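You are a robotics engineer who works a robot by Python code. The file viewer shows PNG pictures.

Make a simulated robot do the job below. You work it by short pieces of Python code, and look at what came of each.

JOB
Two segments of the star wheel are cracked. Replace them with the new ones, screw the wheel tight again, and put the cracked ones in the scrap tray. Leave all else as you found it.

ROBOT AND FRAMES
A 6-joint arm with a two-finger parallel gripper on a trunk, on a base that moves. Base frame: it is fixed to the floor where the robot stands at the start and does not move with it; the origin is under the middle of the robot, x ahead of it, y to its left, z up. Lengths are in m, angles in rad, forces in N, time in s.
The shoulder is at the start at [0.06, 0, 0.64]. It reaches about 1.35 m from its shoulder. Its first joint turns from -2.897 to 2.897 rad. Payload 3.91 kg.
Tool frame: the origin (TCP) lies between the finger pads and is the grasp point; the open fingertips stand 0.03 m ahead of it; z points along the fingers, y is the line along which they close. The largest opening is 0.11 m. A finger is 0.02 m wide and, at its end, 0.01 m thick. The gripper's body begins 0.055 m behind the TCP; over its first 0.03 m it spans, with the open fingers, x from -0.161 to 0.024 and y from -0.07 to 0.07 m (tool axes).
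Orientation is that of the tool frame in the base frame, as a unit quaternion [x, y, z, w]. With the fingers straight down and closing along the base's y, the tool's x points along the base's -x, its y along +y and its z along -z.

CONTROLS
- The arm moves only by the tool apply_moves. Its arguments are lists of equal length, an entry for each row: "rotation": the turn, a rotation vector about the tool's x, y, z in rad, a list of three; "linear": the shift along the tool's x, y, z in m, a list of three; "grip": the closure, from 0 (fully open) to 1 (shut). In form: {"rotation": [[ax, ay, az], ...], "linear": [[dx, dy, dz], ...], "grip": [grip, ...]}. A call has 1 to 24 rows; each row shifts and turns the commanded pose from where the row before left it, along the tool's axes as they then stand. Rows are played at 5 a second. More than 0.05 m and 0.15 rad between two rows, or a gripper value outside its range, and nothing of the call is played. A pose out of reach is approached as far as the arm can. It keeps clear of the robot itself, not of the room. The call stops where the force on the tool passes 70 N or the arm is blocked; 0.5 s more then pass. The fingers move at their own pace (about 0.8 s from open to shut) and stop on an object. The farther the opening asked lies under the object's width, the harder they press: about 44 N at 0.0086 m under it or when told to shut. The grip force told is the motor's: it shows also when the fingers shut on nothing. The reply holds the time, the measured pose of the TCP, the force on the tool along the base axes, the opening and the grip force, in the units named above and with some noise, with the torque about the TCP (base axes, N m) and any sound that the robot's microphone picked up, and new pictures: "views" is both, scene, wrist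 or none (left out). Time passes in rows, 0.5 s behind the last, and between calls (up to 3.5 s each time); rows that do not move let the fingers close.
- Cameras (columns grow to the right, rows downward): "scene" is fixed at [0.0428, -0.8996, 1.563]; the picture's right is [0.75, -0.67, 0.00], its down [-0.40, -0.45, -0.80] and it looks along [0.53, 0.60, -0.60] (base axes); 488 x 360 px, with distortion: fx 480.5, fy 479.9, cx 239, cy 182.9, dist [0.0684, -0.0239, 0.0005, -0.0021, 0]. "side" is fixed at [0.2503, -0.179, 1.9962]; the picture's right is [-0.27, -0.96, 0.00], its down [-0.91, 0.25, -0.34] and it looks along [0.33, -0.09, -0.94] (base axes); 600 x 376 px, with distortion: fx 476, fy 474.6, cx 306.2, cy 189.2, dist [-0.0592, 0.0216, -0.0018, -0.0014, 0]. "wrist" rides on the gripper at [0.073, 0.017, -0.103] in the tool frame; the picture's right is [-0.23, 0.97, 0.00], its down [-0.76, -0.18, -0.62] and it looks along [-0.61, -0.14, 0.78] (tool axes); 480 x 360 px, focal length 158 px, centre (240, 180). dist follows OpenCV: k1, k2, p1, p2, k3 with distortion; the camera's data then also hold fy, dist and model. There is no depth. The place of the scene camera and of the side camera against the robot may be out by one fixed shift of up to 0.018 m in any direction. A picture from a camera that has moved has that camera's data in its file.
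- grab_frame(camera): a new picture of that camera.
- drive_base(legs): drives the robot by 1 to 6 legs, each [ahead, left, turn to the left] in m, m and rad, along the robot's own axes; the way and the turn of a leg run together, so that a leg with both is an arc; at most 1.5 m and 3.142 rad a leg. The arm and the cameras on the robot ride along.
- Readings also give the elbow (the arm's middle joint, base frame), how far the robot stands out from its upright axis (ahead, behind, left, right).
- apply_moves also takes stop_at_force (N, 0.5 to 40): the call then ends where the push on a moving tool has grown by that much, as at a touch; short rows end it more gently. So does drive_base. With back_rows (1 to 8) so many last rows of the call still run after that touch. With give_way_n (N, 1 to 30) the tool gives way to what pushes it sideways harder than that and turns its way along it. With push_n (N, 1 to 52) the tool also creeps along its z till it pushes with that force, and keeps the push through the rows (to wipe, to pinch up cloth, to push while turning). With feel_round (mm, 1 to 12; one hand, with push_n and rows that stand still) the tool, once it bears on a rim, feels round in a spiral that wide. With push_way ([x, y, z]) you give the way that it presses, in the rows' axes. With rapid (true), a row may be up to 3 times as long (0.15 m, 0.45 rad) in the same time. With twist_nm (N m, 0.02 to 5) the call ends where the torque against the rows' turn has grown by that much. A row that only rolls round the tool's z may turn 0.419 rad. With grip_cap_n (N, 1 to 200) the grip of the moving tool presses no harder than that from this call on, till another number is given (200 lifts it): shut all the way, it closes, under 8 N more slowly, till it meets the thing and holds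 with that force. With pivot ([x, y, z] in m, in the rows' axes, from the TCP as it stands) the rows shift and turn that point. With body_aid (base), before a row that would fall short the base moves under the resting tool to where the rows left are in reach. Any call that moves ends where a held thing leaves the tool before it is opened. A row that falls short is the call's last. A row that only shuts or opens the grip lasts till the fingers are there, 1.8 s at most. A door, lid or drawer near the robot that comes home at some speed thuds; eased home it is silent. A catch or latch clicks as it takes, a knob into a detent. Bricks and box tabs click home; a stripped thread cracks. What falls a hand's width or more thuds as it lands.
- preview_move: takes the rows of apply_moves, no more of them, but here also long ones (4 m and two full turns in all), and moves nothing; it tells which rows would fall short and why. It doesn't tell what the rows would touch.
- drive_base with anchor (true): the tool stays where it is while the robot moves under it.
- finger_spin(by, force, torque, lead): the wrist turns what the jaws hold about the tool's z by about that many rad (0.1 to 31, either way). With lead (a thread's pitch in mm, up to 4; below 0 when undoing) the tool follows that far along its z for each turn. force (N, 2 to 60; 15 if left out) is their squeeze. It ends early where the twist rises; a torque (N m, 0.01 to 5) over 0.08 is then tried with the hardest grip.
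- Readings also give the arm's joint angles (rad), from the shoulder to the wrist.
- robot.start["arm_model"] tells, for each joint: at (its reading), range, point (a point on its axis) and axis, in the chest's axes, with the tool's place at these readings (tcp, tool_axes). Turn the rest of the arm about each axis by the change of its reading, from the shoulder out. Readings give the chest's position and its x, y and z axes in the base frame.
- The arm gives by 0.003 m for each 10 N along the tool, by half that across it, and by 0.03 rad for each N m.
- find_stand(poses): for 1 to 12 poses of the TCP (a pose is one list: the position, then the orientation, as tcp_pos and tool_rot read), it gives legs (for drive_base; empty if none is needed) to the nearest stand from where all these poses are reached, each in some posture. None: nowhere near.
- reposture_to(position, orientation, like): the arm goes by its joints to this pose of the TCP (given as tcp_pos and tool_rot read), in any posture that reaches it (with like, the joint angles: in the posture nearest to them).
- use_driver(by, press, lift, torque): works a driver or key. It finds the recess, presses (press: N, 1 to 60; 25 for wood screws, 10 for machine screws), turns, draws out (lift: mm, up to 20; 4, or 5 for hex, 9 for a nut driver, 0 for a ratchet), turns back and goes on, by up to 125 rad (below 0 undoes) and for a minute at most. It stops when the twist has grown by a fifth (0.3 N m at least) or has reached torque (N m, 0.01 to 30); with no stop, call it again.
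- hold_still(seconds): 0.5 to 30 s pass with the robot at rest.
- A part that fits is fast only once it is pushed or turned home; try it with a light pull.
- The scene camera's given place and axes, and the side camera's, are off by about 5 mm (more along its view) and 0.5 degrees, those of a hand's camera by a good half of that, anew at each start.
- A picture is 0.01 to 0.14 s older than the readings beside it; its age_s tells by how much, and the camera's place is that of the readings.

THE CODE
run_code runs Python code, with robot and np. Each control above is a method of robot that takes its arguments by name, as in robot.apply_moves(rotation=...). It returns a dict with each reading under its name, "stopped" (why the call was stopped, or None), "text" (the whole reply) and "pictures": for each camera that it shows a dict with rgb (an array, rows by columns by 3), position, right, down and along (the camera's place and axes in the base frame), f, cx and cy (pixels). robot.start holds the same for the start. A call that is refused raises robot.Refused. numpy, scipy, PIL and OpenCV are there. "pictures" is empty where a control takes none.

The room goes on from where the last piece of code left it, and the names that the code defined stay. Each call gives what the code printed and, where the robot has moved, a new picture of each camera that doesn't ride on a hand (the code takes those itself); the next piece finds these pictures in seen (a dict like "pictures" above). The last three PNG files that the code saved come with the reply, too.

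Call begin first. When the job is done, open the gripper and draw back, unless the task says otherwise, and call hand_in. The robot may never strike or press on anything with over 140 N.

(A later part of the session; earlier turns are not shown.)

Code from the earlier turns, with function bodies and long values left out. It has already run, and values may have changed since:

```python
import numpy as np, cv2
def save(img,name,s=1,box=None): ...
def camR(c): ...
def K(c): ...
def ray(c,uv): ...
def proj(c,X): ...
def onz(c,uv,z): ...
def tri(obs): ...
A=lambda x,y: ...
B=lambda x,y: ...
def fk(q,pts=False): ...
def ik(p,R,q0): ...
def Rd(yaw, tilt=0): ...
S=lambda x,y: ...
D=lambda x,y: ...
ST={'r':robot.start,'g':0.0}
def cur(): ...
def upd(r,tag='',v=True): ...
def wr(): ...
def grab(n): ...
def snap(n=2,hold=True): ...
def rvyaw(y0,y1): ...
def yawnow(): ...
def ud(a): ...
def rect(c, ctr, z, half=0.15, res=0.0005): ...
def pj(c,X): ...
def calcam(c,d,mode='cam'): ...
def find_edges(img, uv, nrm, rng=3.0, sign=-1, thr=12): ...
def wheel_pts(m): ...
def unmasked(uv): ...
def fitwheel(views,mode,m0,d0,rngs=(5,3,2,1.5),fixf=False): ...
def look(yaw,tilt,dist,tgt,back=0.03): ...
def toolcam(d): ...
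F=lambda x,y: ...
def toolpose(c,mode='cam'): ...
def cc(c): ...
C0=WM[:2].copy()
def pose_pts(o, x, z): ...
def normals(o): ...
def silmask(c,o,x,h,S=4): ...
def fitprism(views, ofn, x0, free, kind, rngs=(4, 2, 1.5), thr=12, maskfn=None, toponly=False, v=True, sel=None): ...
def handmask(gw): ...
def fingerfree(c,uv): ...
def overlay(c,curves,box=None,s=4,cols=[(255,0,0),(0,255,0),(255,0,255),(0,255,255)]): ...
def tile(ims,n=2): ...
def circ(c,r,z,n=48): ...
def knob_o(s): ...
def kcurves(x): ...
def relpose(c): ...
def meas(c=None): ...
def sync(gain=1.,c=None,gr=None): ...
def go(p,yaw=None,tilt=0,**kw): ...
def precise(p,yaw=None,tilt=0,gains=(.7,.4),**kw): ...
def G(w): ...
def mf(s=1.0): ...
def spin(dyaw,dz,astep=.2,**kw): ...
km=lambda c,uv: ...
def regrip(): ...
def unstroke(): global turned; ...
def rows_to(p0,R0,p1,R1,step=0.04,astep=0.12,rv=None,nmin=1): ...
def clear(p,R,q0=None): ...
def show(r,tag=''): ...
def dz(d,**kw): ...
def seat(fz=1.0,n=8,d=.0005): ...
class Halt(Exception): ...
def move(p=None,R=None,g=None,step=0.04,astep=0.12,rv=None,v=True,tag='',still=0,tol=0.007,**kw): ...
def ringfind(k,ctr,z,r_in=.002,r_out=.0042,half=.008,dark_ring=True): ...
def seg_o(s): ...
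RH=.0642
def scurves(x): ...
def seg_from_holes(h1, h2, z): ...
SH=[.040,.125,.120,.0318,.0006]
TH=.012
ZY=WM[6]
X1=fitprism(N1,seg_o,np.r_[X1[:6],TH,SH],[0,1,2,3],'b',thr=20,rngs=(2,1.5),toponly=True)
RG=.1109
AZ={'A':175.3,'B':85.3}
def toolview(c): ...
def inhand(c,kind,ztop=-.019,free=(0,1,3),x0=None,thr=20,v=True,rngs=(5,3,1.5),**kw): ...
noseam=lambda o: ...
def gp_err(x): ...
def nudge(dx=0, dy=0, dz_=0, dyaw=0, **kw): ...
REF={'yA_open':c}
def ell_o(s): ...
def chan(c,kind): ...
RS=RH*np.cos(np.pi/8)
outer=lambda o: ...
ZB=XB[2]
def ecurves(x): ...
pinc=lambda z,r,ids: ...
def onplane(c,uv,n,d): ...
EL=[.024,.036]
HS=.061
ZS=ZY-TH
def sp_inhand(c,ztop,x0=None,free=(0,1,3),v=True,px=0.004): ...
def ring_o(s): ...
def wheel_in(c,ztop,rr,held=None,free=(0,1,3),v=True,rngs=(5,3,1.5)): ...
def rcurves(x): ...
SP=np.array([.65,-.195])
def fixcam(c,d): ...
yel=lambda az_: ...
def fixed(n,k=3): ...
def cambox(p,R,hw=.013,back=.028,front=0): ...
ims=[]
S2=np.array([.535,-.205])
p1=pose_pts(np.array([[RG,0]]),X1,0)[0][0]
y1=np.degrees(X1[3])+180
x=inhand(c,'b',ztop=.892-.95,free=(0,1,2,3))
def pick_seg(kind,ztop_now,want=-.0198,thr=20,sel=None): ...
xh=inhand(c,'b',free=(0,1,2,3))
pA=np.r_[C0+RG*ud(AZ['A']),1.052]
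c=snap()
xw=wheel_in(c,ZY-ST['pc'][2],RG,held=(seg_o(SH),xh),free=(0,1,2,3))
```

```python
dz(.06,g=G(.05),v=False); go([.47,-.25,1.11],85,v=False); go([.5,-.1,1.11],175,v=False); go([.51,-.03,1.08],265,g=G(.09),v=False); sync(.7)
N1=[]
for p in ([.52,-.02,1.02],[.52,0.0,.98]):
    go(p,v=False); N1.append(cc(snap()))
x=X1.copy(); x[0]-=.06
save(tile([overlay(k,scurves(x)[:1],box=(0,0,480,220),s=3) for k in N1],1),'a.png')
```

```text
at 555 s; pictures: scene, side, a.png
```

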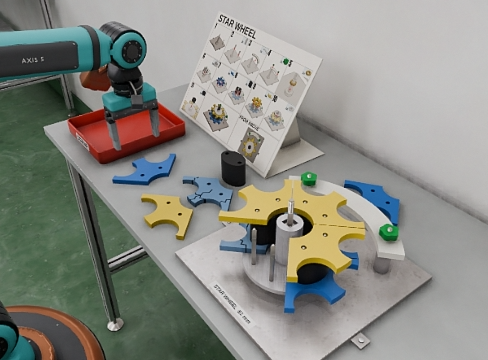

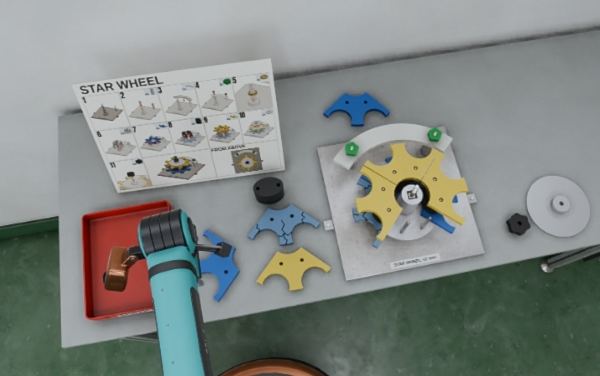

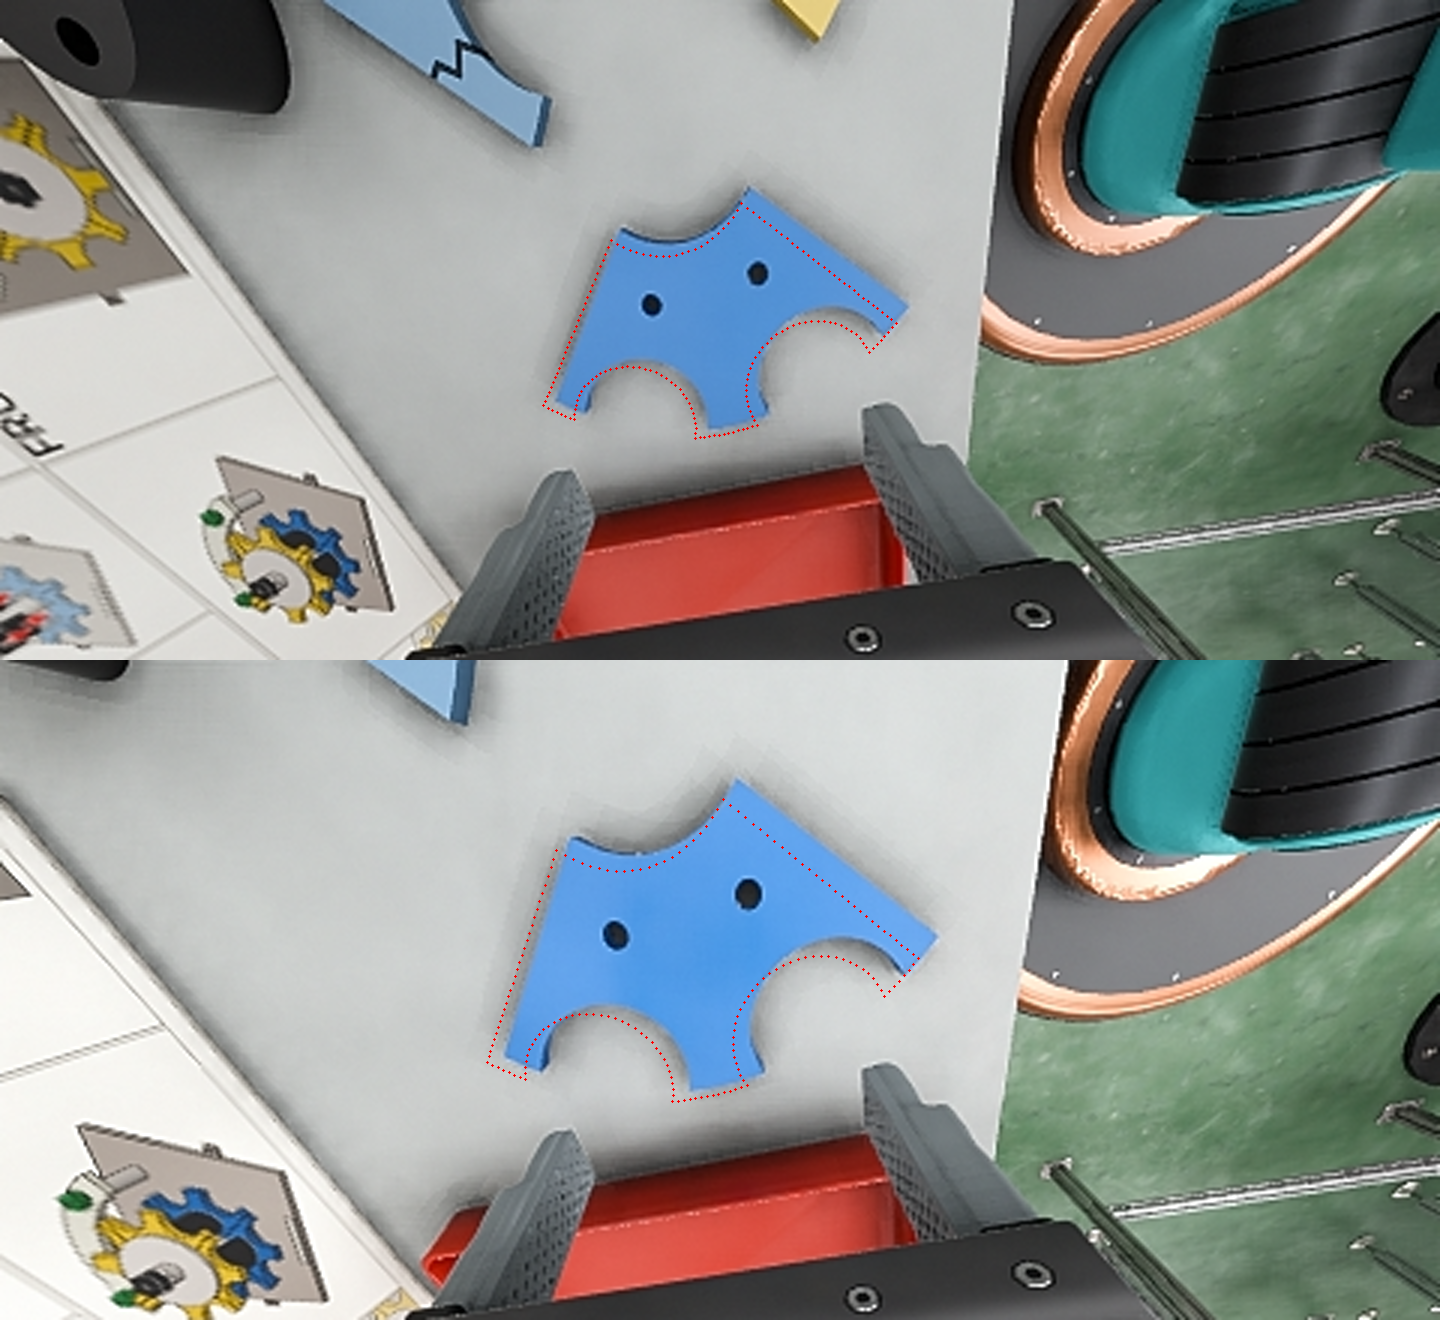

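```python
LAST={}
_fp=fitprism
import io,contextlib
def fitq(k,ofn,x,kind,thr=20,sel=None):
    # share of visible top-edge points with an image edge within 1 px
    o=ofn(x[7:]); n=normals(o); Pt,R=pose_pts(o,x,0); N=np.c_[n,0*n[:,0]]@R.T; uv=pj(k,Pt)
    n2=pj(k,Pt+1e-4*N)-uv; n2/=np.linalg.norm(n2,axis=1)[:,None]
    vis=(((k['position']-Pt)*N).sum(1)<0)&fingerfree(k,uv)
    if sel is not None: vis&=sel(o)
    e,ok=find_edges(chan(k,kind),uv,n2,2.5,thr=thr); return float((ok&(np.linalg.norm(e-uv,axis=1)<1))[vis].mean())
def pick_seg(kind,ztop_now,want=-.0198,thr=20,sel=None):
    c=snap(); x=inhand(c,kind,ztop=ztop_now,free=(0,1,2,3),thr=thr,sel=sel,v=False); e,ey=gp_err(x); q=fitq(toolview(c),seg_o,x,kind,thr,sel); print('before',e,round(ey,2),q)
    LAST['c']=c; assert np.hypot(e[0],e[1])<.006 and abs(ey)<4 and abs(e[2]-ztop_now)<.004 and q>.7
    nudge(e[0]+.0006,e[1]-.0007,0,ey+.3,v=False)
    if e[2]<-.04:
        r=dz(e[2]+.036,step=.005,stop_at_force=3,v=False); assert not r['stopped']
        c=snap(); x=inhand(c,kind,ztop=-.036,free=(0,1,2,3),thr=thr,sel=sel,v=False); e,ey=gp_err(x); q=fitq(toolview(c),seg_o,x,kind,thr,sel); print('mid',e,round(ey,2),q)
        LAST['c']=c; assert np.hypot(e[0],e[1])<.004 and abs(ey)<2 and q>.7
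    r=dz(e[2]-want,step=.005,stop_at_force=3,v=False); assert not r['stopped']
    c=snap(); x=inhand(c,kind,free=(0,1,2,3),thr=thr,sel=sel,v=False); e,ey=gp_err(x); q=fitq(toolview(c),seg_o,x,kind,thr,sel); print('down',e,round(ey,2),q)
    LAST['c']=c; assert np.hypot(e[0],e[1])<.004 and abs(ey)<2 and q>.7
    if np.hypot(e[0]+.0006,e[1]-.0007)>.0008: nudge(e[0]+.0006,e[1]-.0007,0,0,v=False)
    r=move(g=1,still=6,tag='grip')
    c=snap(); x=inhand(c,kind,free=(0,1,2,3),thr=thr,sel=sel,v=False); print('held',*gp_err(x)); LAST['c']=c
    assert .030<r['grip_width']<.035
    return c,x
x=seg_from_holes(onz(N1[1],(748/3,(893-660)/3),.892),onz(N1[1],(616/3,(934-660)/3),.892),.892)
X1=fitprism(N1,seg_o,x,[0,1,2,3],'b',thr=20,rngs=(4,2,1.5),toponly=True)
p1=pose_pts(np.array([[RG,0]]),X1,0)[0][0]; y1=np.degrees(X1[3])+180; print(p1,y1)
precise([*p1[:2],.95],y1,g=G(.05))
c,xh=pick_seg('b',.892-.95)
dz(.01,step=.004,v=False); print(mf(.8)); dz(.09,step=.02,v=False)
c=snap(3); xh=inhand(c,'b',free=(0,1,2,3)); print(gp_err(xh)); xh6=inhand(c,'b',free=(0,1,2,3,4,5))
save(overlay(toolview(c),scurves(xh),box=(40,0,440,220),s=3),'a.png')
```

```text
fit [ 0.5131 -0.1121  0.8912  1.5139  0.      0.      0.012   0.04    0.125   0.12    0.0318  0.0006] yaw 86.74 n [102, 133] med [0.37, 0.15]
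[ 0.5194 -0.0014  0.8912] 266.74086001605036
before [-0.      0.0004 -0.0585] 0.18 0.9652777777777778
mid [-0.0005  0.0015 -0.0362] -0.31 0.9722222222222222
down [-0.0007  0.001  -0.0197] -0.33 0.972027972027972
grip t 565.0 p [0.5199, -0.002, 0.91] yaw -92.8 z [0.    0.003] F [-0.4, -0.1, -0.2] T [0.0, 0.0, -0.02] w 0.0323 gf 44.1 stop None ['mean force: [-0.18, -0.32, 0.0]']
held [-0.0006  0.0006 -0.0197] -0.27292949259416943
[-0.17 -0.19 -0.73]
fit [ 0.1103  0.0001 -0.02    3.1366  0.      0.      0.012   0.04    0.125   0.12    0.0318  0.0006] yaw 179.71 n [107] med [0.07]
(array([-0.0006,  0.0006, -0.02  ]), np.float64(-0.28775977146725334))
fit [ 0.1103  0.0002 -0.0196  3.1376 -0.0045 -0.0036  0.012   0.04    0.125   0.12    0.0318  0.0006] yaw 179.77 n [108] med [0.08]
at 569 s; pictures: scene, side, a.png
```

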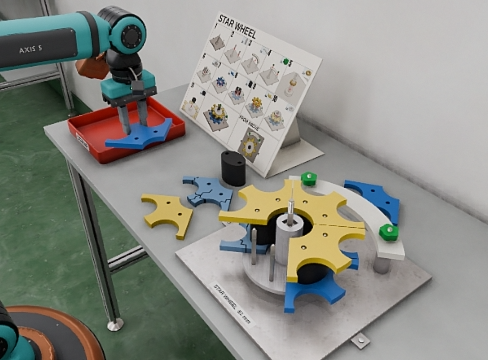

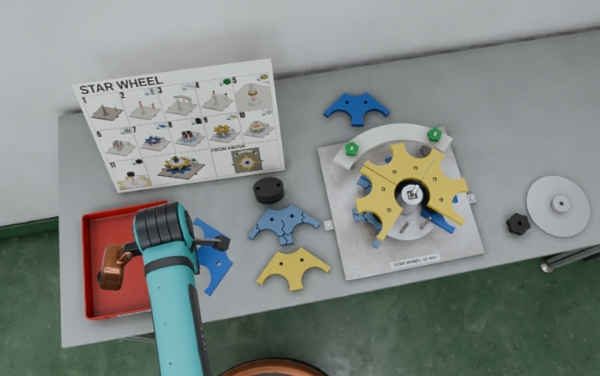

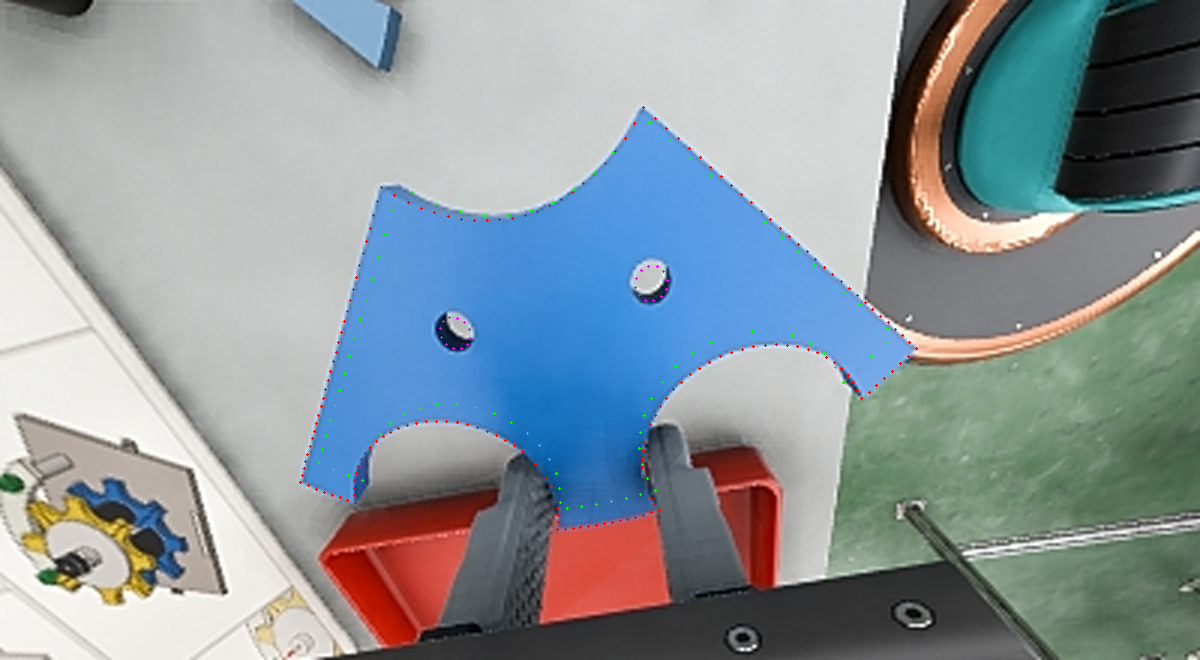

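```python
def held_ok(w0=.0324,tol=.002): assert abs(ST['r']['grip_width']-w0)<tol, ST['r']['grip_width']
def seg_align(xh,kind,out=.0003,n=3):
    for i in range(n):
        c=snap(); LAST['c']=c
        xw=wheel_in(c,ZY-ST['pc'][2],RG,held=(seg_o(SH),xh),free=(0,1,2,3),v=False)
        a=pose_pts(np.array([[RS,0]]),xw,0)[0][0]; b=pose_pts(np.array([[RS,0]]),xh,0)[0][0]
        dy=np.degrees(xw[3]-xh[3])-.1; e=a-b-[out,0,0]
        print('align: holes to pins',np.round(e[:2]*1e3,2),'mm, yaw %.2f'%dy,'gap over yellow %.4f'%(xh[2]-TH-xw[2]))
        assert np.hypot(*e[:2])<.006 and abs(dy)<3
        if np.hypot(*e[:2])<.0005 and abs(dy)<.4: break
        if i<n-1:
            if abs(dy)<.3: dy=0
            nudge(e[0],e[1]-np.radians(dy)*b[0],0,dy,v=False)
    return c,xw
go([.50,-.06,1.11],step=.03,v=False); go([.47,-.2,1.11],130,step=.03,astep=.1,v=False); go([.40,-.40,1.11],-4.7,step=.03,astep=.1,v=False); held_ok()
c=snap(3); xh=inhand(c,'b',free=(0,1,2,3)); print(gp_err(xh))
pA=np.r_[C0+RG*ud(AZ['A']),1.049]
go(pA+[0,0,.04],v=False); precise(pA)
c,xw=seg_align(xh,'b')
save(overlay(toolview(c),scurves(xh)[:1]+rcurves(xw),box=(80,0,400,200),s=4.5),'a.png')
```

```text
fit [ 0.1103  0.0002 -0.0198  3.1371  0.      0.      0.012   0.04    0.125   0.12    0.0318  0.0006] yaw 179.74 n [108] med [0.11]
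(array([-0.0006,  0.0007, -0.0198]), np.float64(-0.2574668254149451))
align: holes to pins [ 0.91 -0.72] mm, yaw 0.57 gap over yellow 0.0057
align: holes to pins [-0.18 -0.26] mm, yaw 0.07 gap over yellow 0.0059
at 588 s; pictures: scene, side, a.png
```

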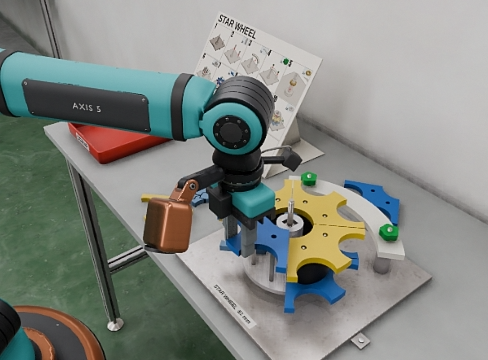

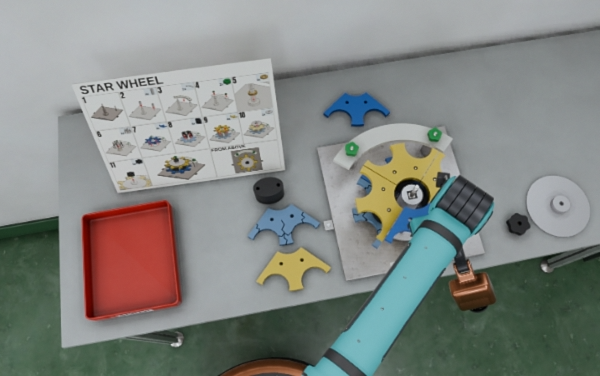

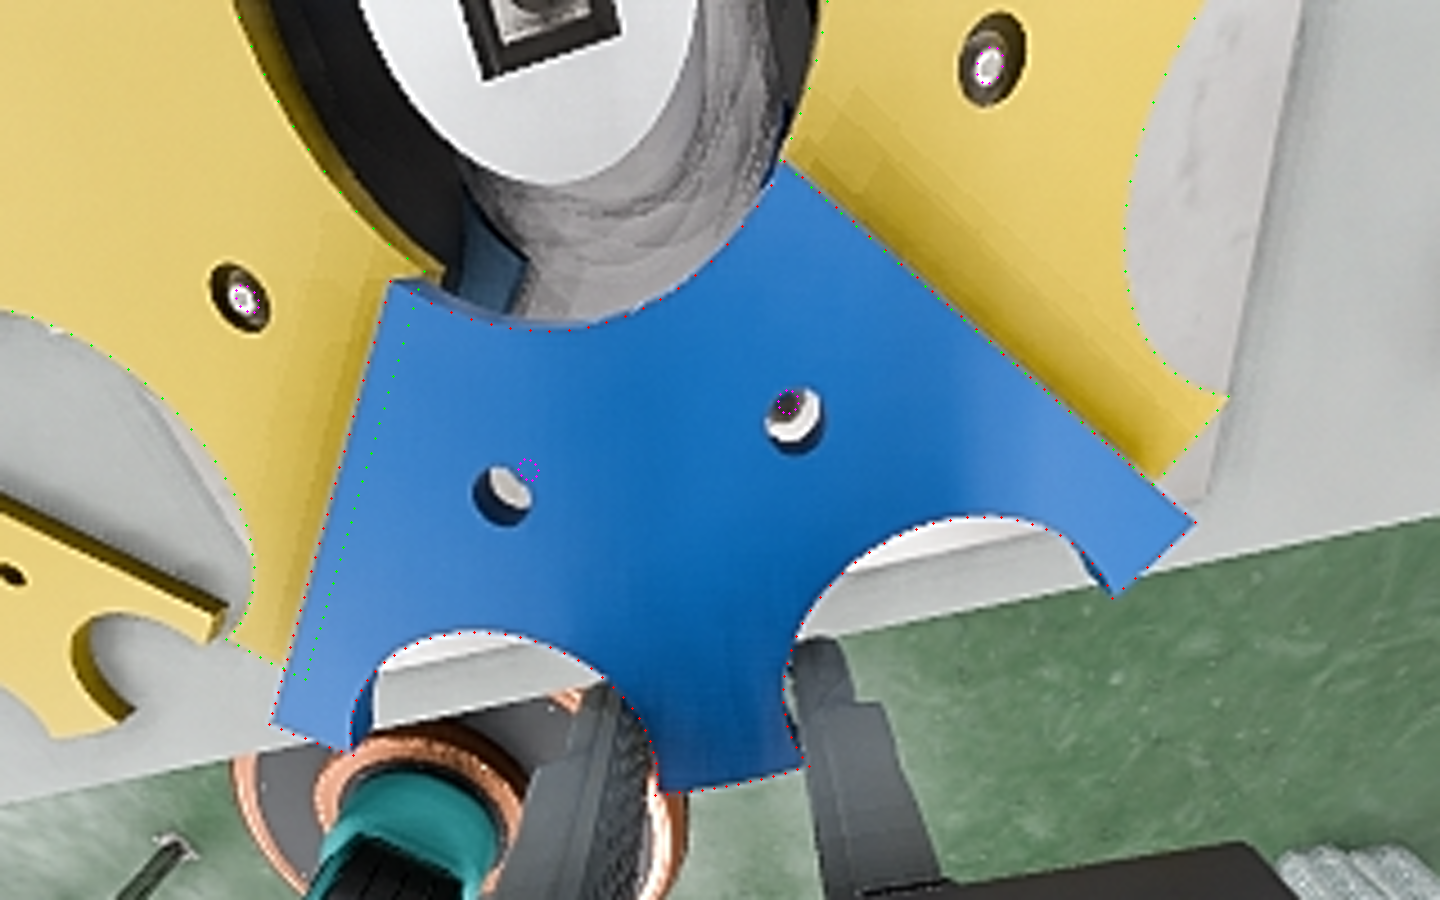

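```python
r=dz(-.022,step=.002,stop_at_force=3); print(mf(.6))
c=snap(); x=inhand(c,'b',free=(0,1,2,3)); save(overlay(toolview(c),scurves(xh)[:1],box=(80,0,400,200),s=3),'a.png')
if not r['stopped']:
    r=go([*ST['pc'][:2],ZB+.0198+.016],step=.004,stop_at_force=3); print(mf(.6))
    c=snap(); x=inhand(c,'b',free=(0,1,2,3),sel=noseam); save(overlay(toolview(c),scurves(xh)[:1],box=(80,0,400,200),s=3),'b.png')
```

```text
t 590.1 p [0.4147, -0.4848, 1.0264] yaw -4.4 z [-0.006  0.002] F [-0.1, 0.3, -1.0] T [0.0, 0.04, 0.02] w 0.0323 gf 44.0 stop None []
[ 0.26 -0.12 -0.56]
fit [ 0.111  -0.0007 -0.0191  3.1354  0.      0.      0.012   0.04    0.125   0.12    0.0318  0.0006] yaw 179.64 n [107] med [0.28]
 t 594.5 p [0.4151, -0.487, 0.974] yaw -4.4 z [-0.006  0.002] F [-0.7, 0.6, -0.9] T [-0.03, 0.03, 0.02] w 0.0323 gf 43.8 stop None []
[-0.03  0.22 -0.56]
fit [ 0.1108 -0.0001 -0.0197  3.1348  0.      0.      0.012   0.04    0.125   0.12    0.0318  0.0006] yaw 179.61 n [46] med [0.12]
at 596 s; pictures: scene, side, a.png, b.png
```

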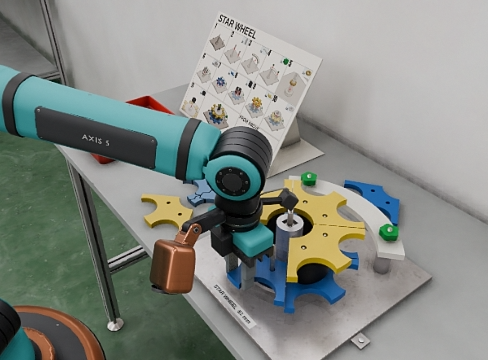

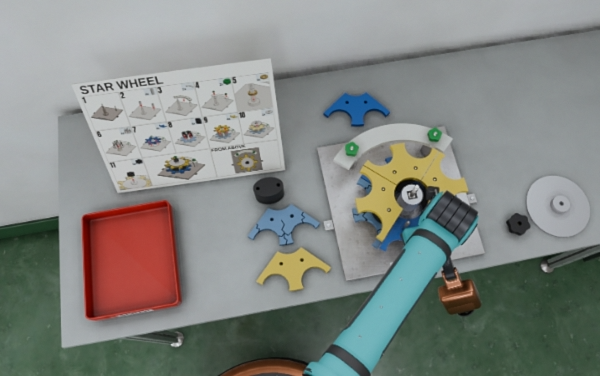

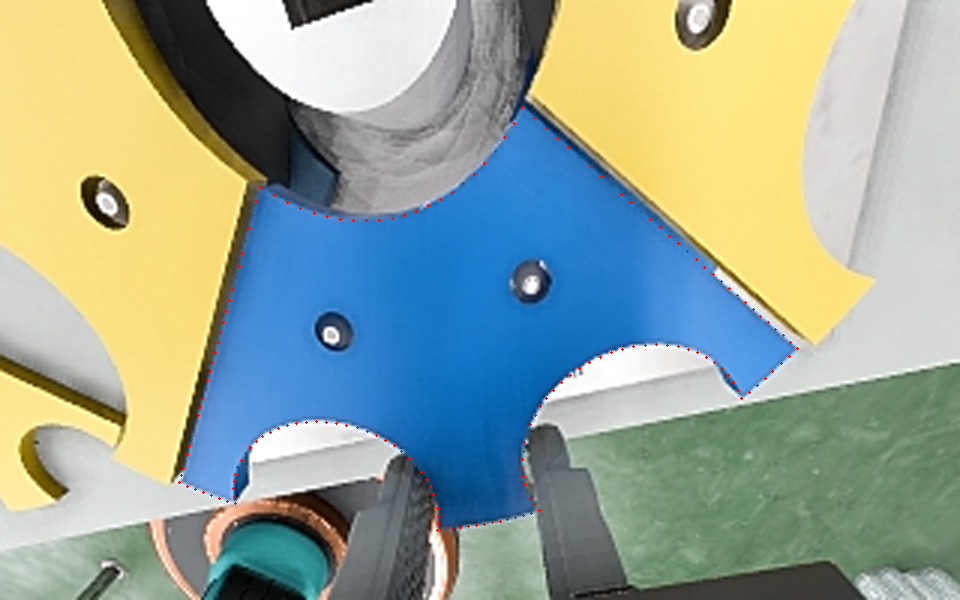

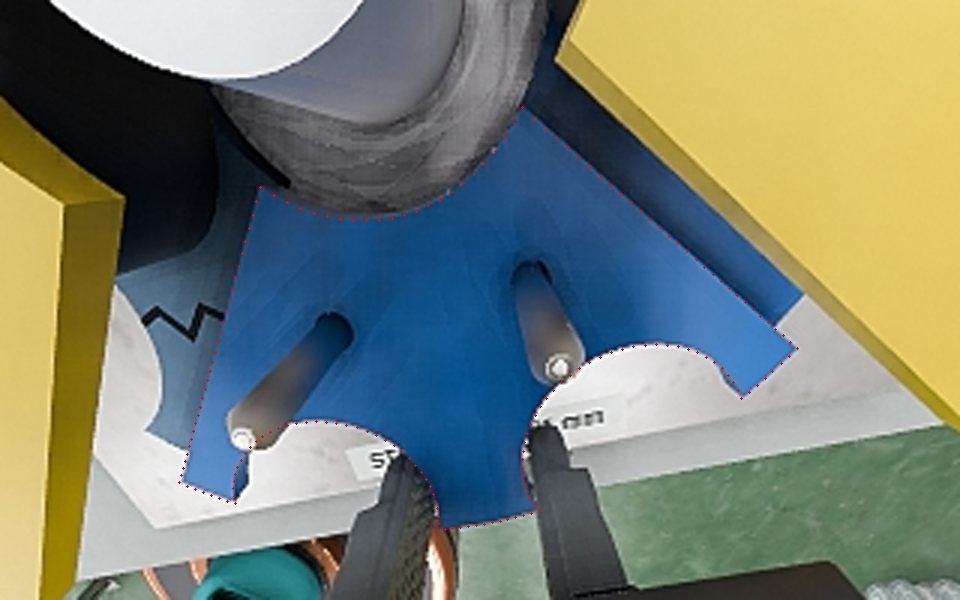

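```python
r=dz(-.021,step=.002,stop_at_force=3); print(ST['pc'],meas()[0])
if ST['pc'][2]<ZB+.0198+.003:
    seat(1.0)
c=snap(); save(overlay(toolview(c),scurves(xh)[:1],box=(80,0,400,200),s=4),'a.png')
save(fixed('scene'),'b.png',8,(205,220,350,320))
```

```text
t 598.2 p [0.417, -0.4867, 0.9593] yaw -4.4 z [-0.006  0.   ] F [-0.7, 0.2, -0.9] T [-0.01, 0.0, 0.01] w 0.0323 gf 44.1 stop stopped in row 10: the force on the tool changed by as much as was asked []
[ 0.4146 -0.4864  0.9593] [ 0.4161 -0.4866  0.9594]
seat [-1.01  0.81  3.  ] pc [ 0.4146 -0.4864  0.9578] meas [ 0.4143 -0.4856  0.9591]
at 604 s; pictures: scene, side, a.png, b.png
```

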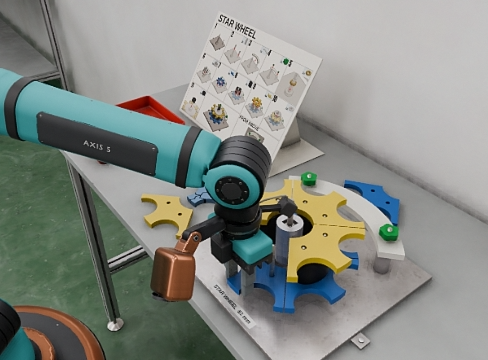

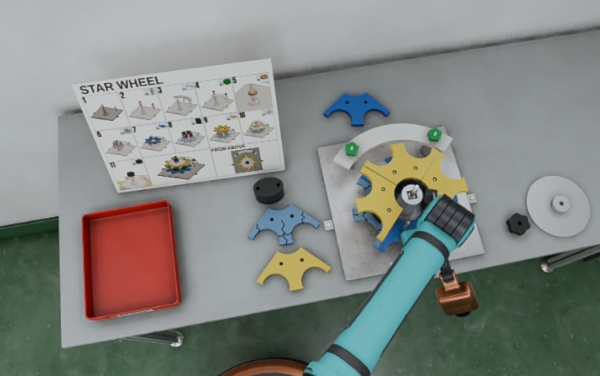

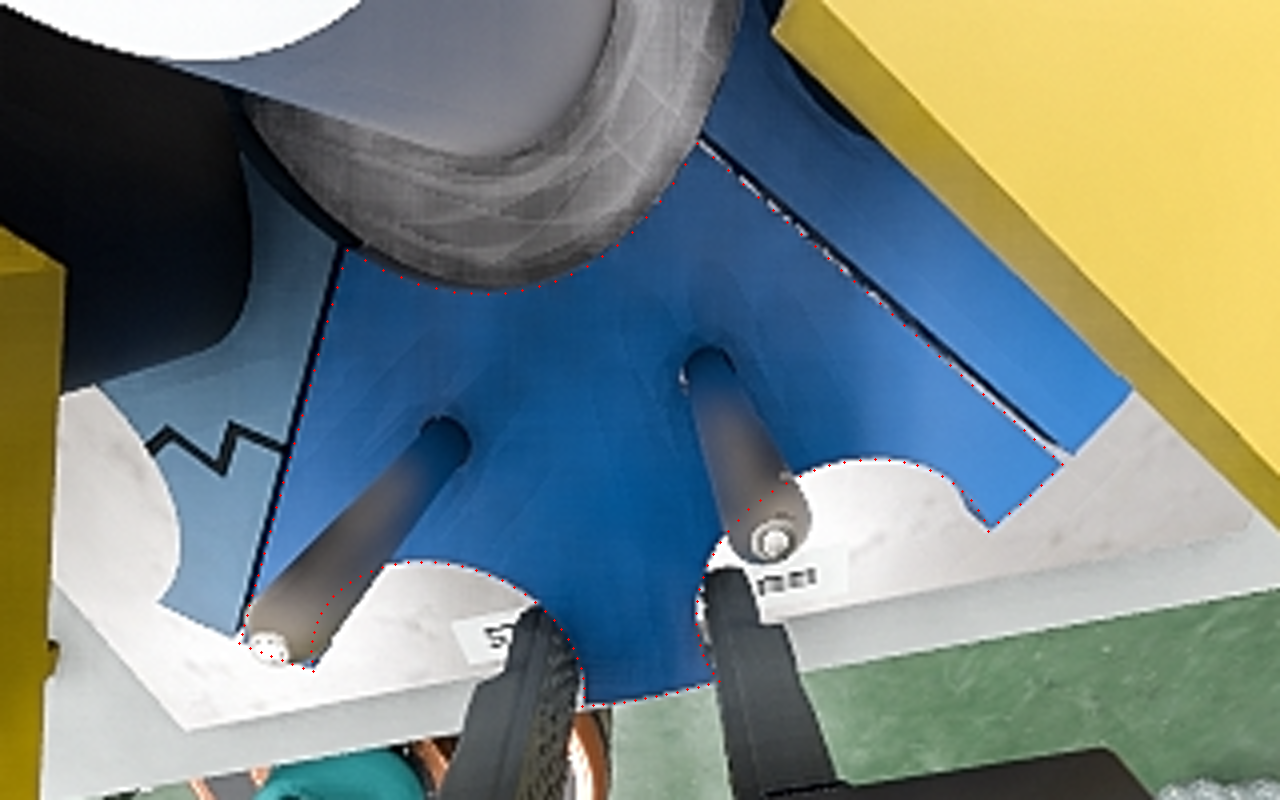

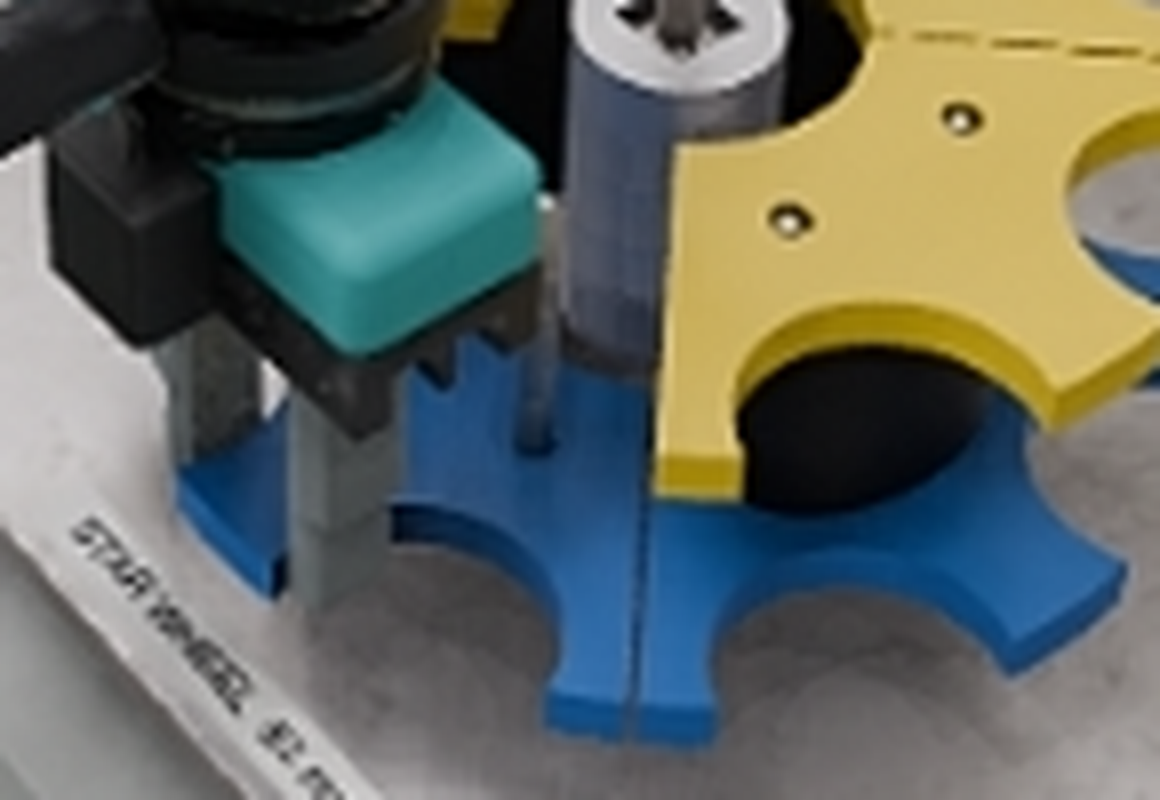

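```python
move(g=G(.05),still=4,v=False)
c=snap(); x=inhand(c,'b',free=(0,1,2,3),sel=noseam); print('top z',x[2]+meas(c)[0][2])
r=dz(.09,step=.008,stop_at_force=4,v=False); assert not r['stopped']
go([*ST['pc'][:2],1.11],v=False); go([.47,-.28,1.12],-5,g=G(.088),v=False); go([*SP,1.10],v=False)
def sp_holes(c,x):
    k=toolview(c); out=[]
    for s in (1,-1):
        ctr=pose_pts(np.array([[0,s*RH*np.sin(np.pi/8)]]),x,0)[0][0]
        for it in range(2):
            half=.007;res=.0002; im=rect(k,ctr[:2],ctr[2],half=half,res=res).astype(np.float32).mean(2)
            n=im.shape[0]; g=(np.arange(n)+.5)*res-half; rr=np.hypot(*np.meshgrid(g,g))
            bg=np.median(im[(rr>.005)&(rr<.0065)]); lo=np.percentile(im[rr<.004],15); wgt=np.clip(((bg-im)/(bg-lo)-.3)/.4,0,1)*(rr<.0062)
            ctr=np.array([ctr[0]-(wgt.sum(1)@g)/wgt.sum(),ctr[1]-(wgt.sum(0)@g)/wgt.sum(),ctr[2]])
        out.append(ctr)
    d=out[0]-out[1]; y=x.copy(); y[:2]=(out[0]+out[1])[:2]/2; y[3]=np.arctan2(d[1],d[0])-np.pi/2
    print('holes: mid',y[:2],'yaw %.2f'%np.degrees(y[3]),'dist %.4f'%np.linalg.norm(d),'r %.4f'%np.sqrt(wgt.sum()*res*res/np.pi)); return y,np.linalg.norm(d)
def hcurve(x): return pose_pts(np.vstack([circ((0,s*RH*np.sin(np.pi/8)),.004,0,12)[:,:2] for s in (1,-1)]),x,0)[0]
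xr=sp_inhand(REF['sA_up'],ZS-1.016); xr,_=sp_holes(REF['sA_up'],xr)
precise([*SP,.985],-5)
c=snap(); x=sp_inhand(c,.941-.985); x,_=sp_holes(c,x)
save(overlay(toolview(c),ecurves(x)+[hcurve(x)],box=(120,40,380,220),s=4),'a.png')
```

```text
fit [ 0.1112 -0.0004 -0.0196  3.1364  0.      0.      0.012   0.04    0.125   0.12    0.0318  0.0006] yaw 179.70 n [54] med [0.1]
top z 0.9390274428196722
fit [ 0.0048  0.0008 -0.0168 -0.011   0.      0.      0.061   0.024   0.036 ] yaw -0.63 n [30] med [0.08]
holes: mid [0.0047 0.0006] yaw 0.12 dist 0.0488 r 0.0045
fit [ 0.0056 -0.001  -0.044   0.0005  0.      0.      0.061   0.024   0.036 ] yaw 0.03 n [50] med [0.22]
holes: mid [ 0.0054 -0.0006] yaw -0.05 dist 0.0487 r 0.0045
at 618 s; pictures: scene, side, a.png
```

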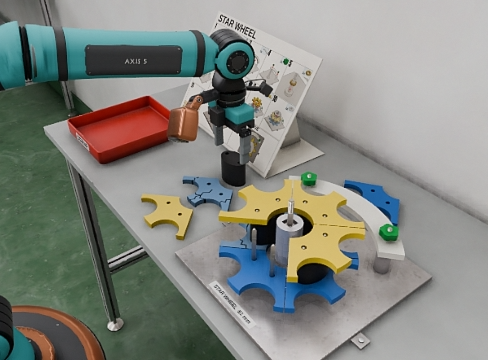

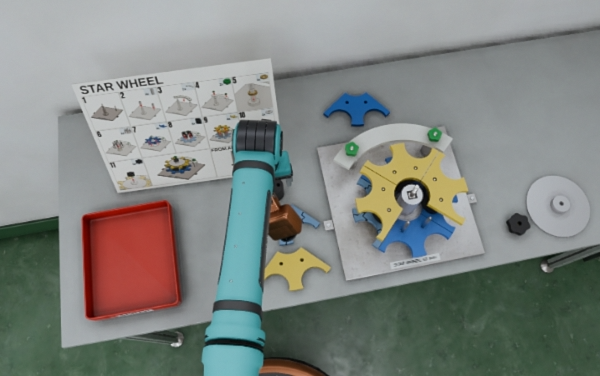

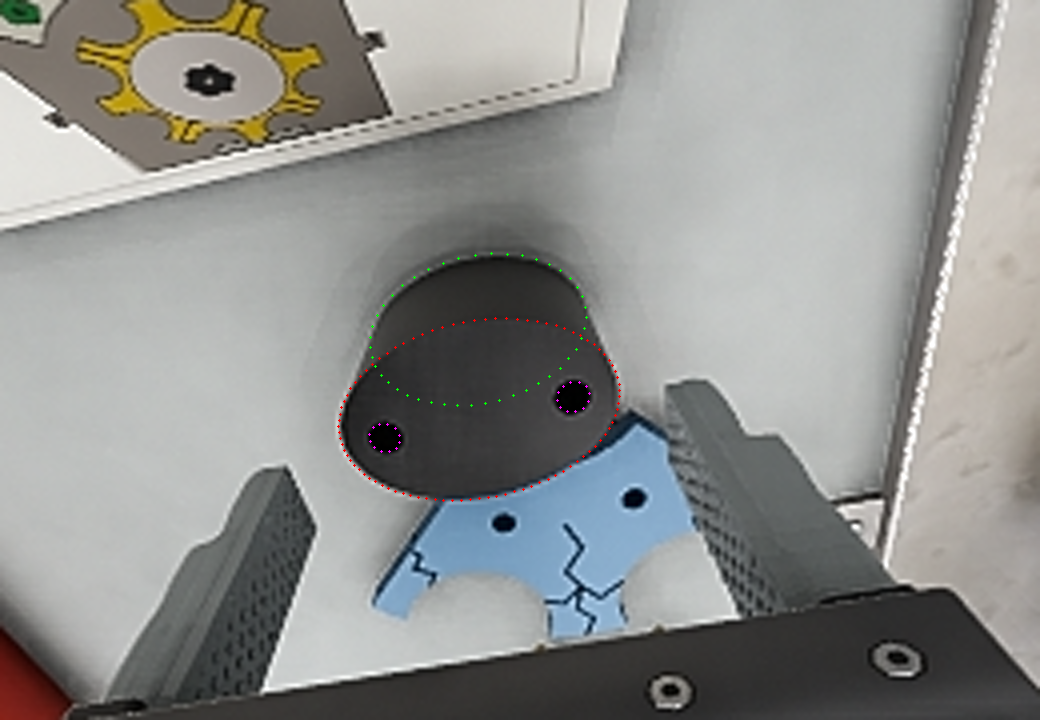

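```python
def pick_spacer(x,zgrip=.9565):
    nudge(x[0]-.0042,x[1]-.0006,0,np.degrees(x[3]),v=False)
    c=snap(); x2=sp_inhand(c,x[2],v=False); x2,d=sp_holes(c,x2); LAST['c']=c; assert np.hypot(x2[0]-.0042,x2[1])<.003 and abs(d-.049)<.0015
    r=go([*ST['pc'][:2],zgrip],step=.005,stop_at_force=3,v=False); assert not r['stopped']
    c=snap(); x2=sp_inhand(c,-.0168,v=False); x2,d=sp_holes(c,x2); LAST['c']=c; assert np.hypot(x2[0]-.0042,x2[1])<.003 and abs(d-.049)<.0015
    if np.hypot(x2[0]-.0042,x2[1]-.0006)>.0008: nudge(x2[0]-.0042,x2[1]-.0006,0,0,v=False)
    move(g=G(.076),still=2,v=False)
    r=move(g=1,still=5,tag='grip'); held_ok(.0711)
    dz(.01,step=.004,v=False); print(mf(.6)); dz(.03,step=.01,v=False)
    c=snap(3); x2=sp_inhand(c,-.0168,v=False); x2,d=sp_holes(c,x2); return c,x2
c,xs=pick_spacer(x)
save(tile([overlay(toolview(k),ecurves(xs)+[hcurve(xs)],box=(180,80,340,200),s=4) for k in (c,REF['sA_up'])]),'a.png')
go([*SP,1.11],step=.03,v=False); go([.47,-.28,1.13],step=.03,v=False); held_ok(.0711)
pS=np.r_[C0+(RS+xs[0])*ud(AZ['A']),1.094]
go(pS+[-.01,0,.036],-4.7,step=.03,v=False); precise(pS,-4.7)
def sp_align(n=3):
    for i in range(n):
        c=snap(3); LAST['c']=c
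        xs=sp_inhand(c,-.0168,v=False); xs,d=sp_holes(c,xs); assert abs(d-.049)<.0015
        xw=wheel_in(c,ZY-ST['pc'][2],RS+xs[0],held=(ell_o(EL),xs),free=(0,1,2,3),v=False)
        a=pose_pts(np.array([[RS,0]]),xw,0)[0][0]; e=a-xs[:3]; dy=np.degrees(xw[3]-np.pi-xs[3])
        print('align',np.round(e[:2]*1e3,2),'mm, yaw %.2f'%dy,'gap over yellow %.4f'%(xs[2]-HS-xw[2]))
        assert np.hypot(*e[:2])<.006 and abs(dy)<3
        if np.hypot(*e[:2])<.0005 and abs(dy)<.6: break
        if i<n-1: nudge(e[0],e[1],0,dy if abs(dy)>.4 else 0,v=False)
    return c,xs,xw
c,xs,xw=sp_align()
save(overlay(toolview(c),ecurves(xs)+rcurves(xw),box=(120,20,380,220),s=5),'b.png')
```

```text
holes: mid [0.0033 0.0008] yaw -0.07 dist 0.0488 r 0.0045
holes: mid [0.0034 0.001 ] yaw -0.02 dist 0.0490 r 0.0046
grip t 624.4 p [0.6503, -0.1952, 0.9552] yaw -4.8 z [-0.004  0.002] F [0.2, -0.5, 0.2] T [-0.02, 0.03, 0.02] w 0.0707 gf 43.9 stop None ['mean force: [-0.15, -0.09, -0.01]']
[ 0.03 -0.02 -2.03]
holes: mid [0.0036 0.0009] yaw -0.17 dist 0.0497 r 0.0046
holes: mid [0.0036 0.0007] yaw 0.04 dist 0.0493 r 0.0045
align [ 1.64 -1.91] mm, yaw 0.06 gap over yellow 0.0050
holes: mid [0.0036 0.0007] yaw 0.04 dist 0.0493 r 0.0045
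align [-0.31 -0.27] mm, yaw 0.06 gap over yellow 0.0049
at 638 s; pictures: scene, side, a.png, b.png
```

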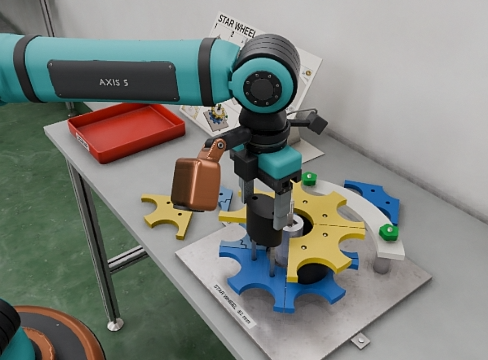

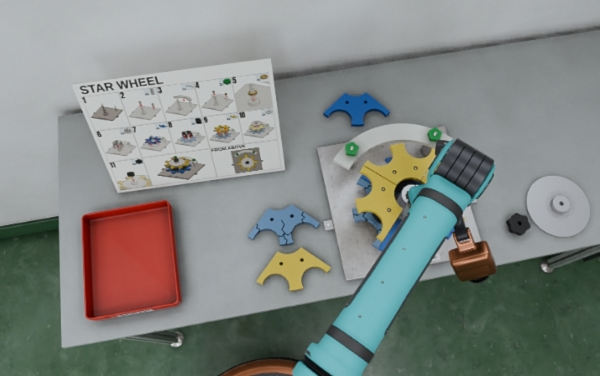

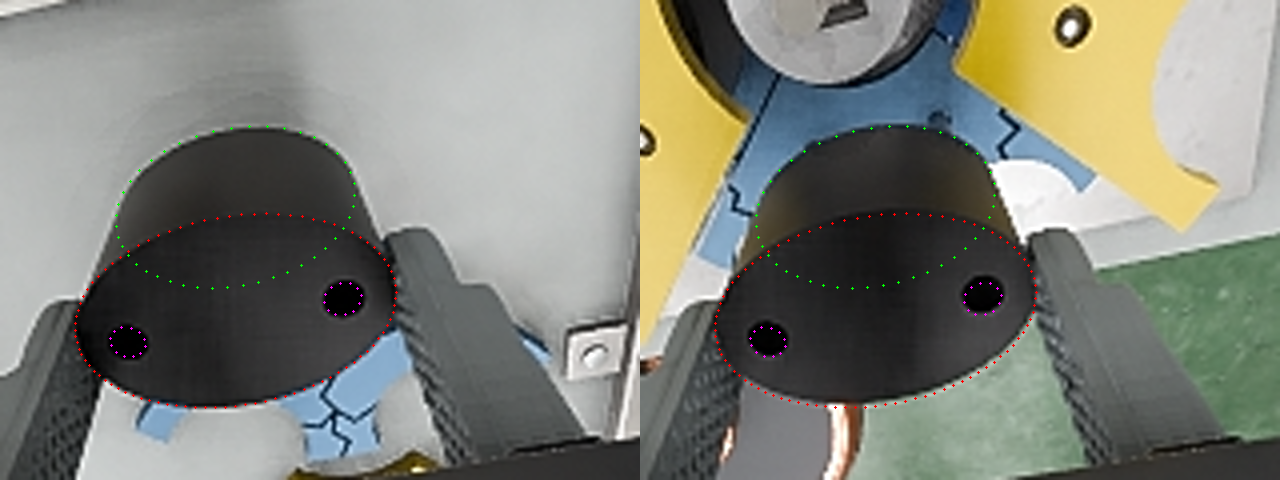

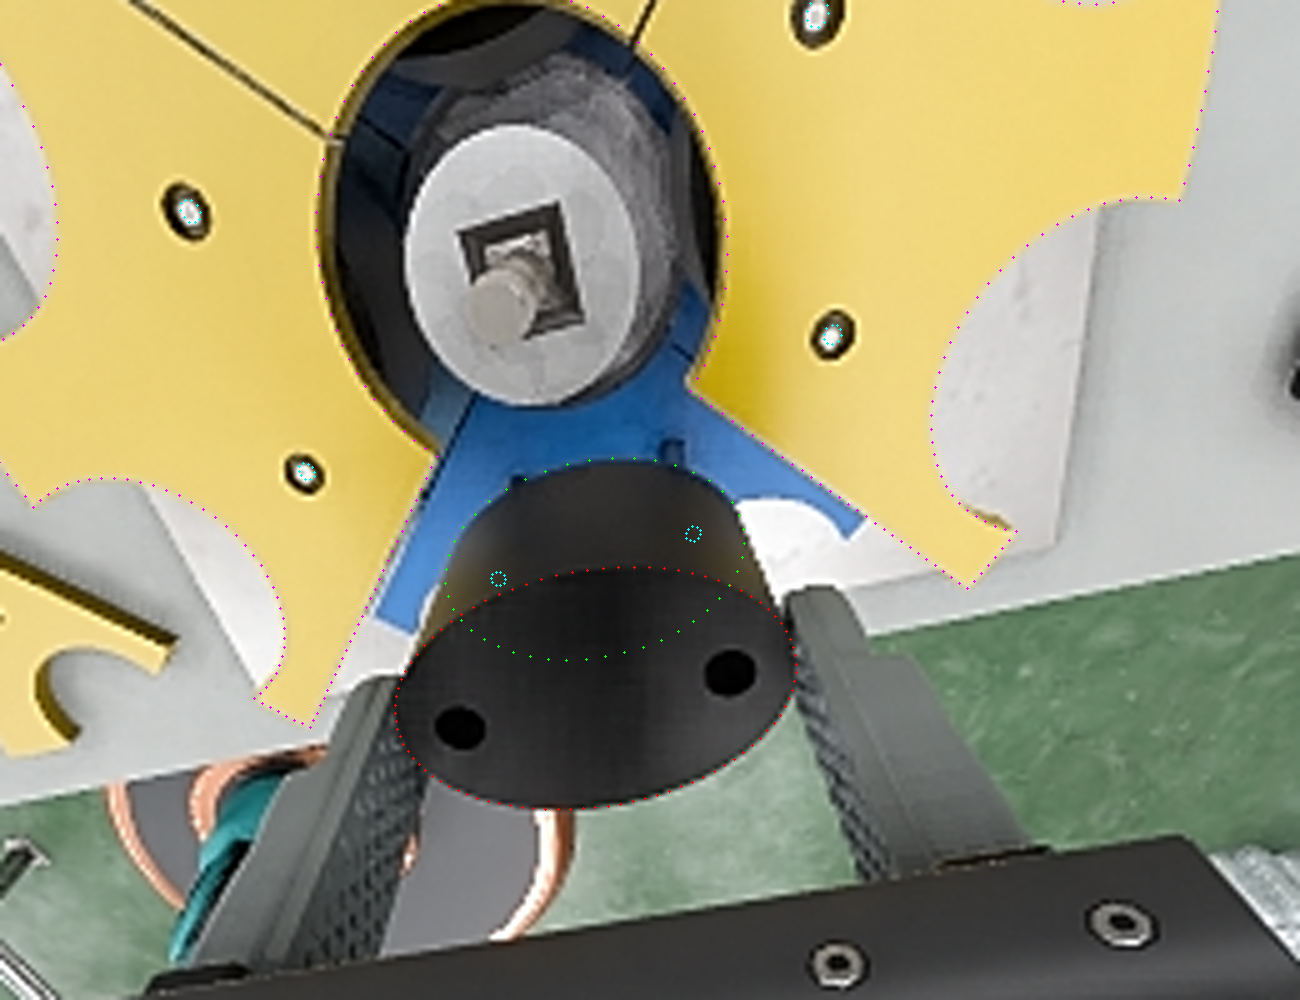

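```python
r=dz(-.022,step=.002,stop_at_force=3); print(mf(.6))
if not r['stopped']:
    r=go([*ST['pc'][:2],1.024],step=.004,stop_at_force=3); print(mf(.6))
if not r['stopped']:
    r=go([*ST['pc'][:2],1.010],step=.002,stop_at_force=3); print(mf(.6),ST['pc'])
c=snap(); xw=wheel_in(c,ZY-ST['pc'][2],RS+xs[0],held=(ell_o(EL),xs),free=(0,1,2,3)); x=sp_inhand(c,-.0168)
save(overlay(toolview(c),ecurves(x)+rcurves(xw),box=(40,0,460,220),s=3),'a.png')
```

```text
t 641.1 p [0.4619, -0.4894, 1.0709] yaw -4.5 z [ 0.002 -0.006] F [-1.0, 0.1, -2.4] T [-0.04, 0.07, -0.01] w 0.0707 gf 44.0 stop None []
[-0.91 -0.66 -1.72]
 t 642.8 p [0.4633, -0.4894, 1.069] yaw -4.5 z [ 0. -0.] F [-1.2, -0.1, -2.6] T [0.04, 0.1, -0.09] w 0.0707 gf 43.7 stop stopped in row 3: the force on the tool changed by as much as was asked []
[-3.2  -0.79 -2.21]
fit [ 0.0624  0.0004 -0.0579  3.1465  0.      0.      0.012   0.04    0.125   0.12    0.0318  0.0006] yaw 180.28 n [229] med [0.15]
fit [ 0.0035  0.0002 -0.0168  0.0266  0.      0.      0.061   0.024   0.036 ] yaw 1.52 n [30] med [0.12]
at 644 s; pictures: scene, side, a.png
```

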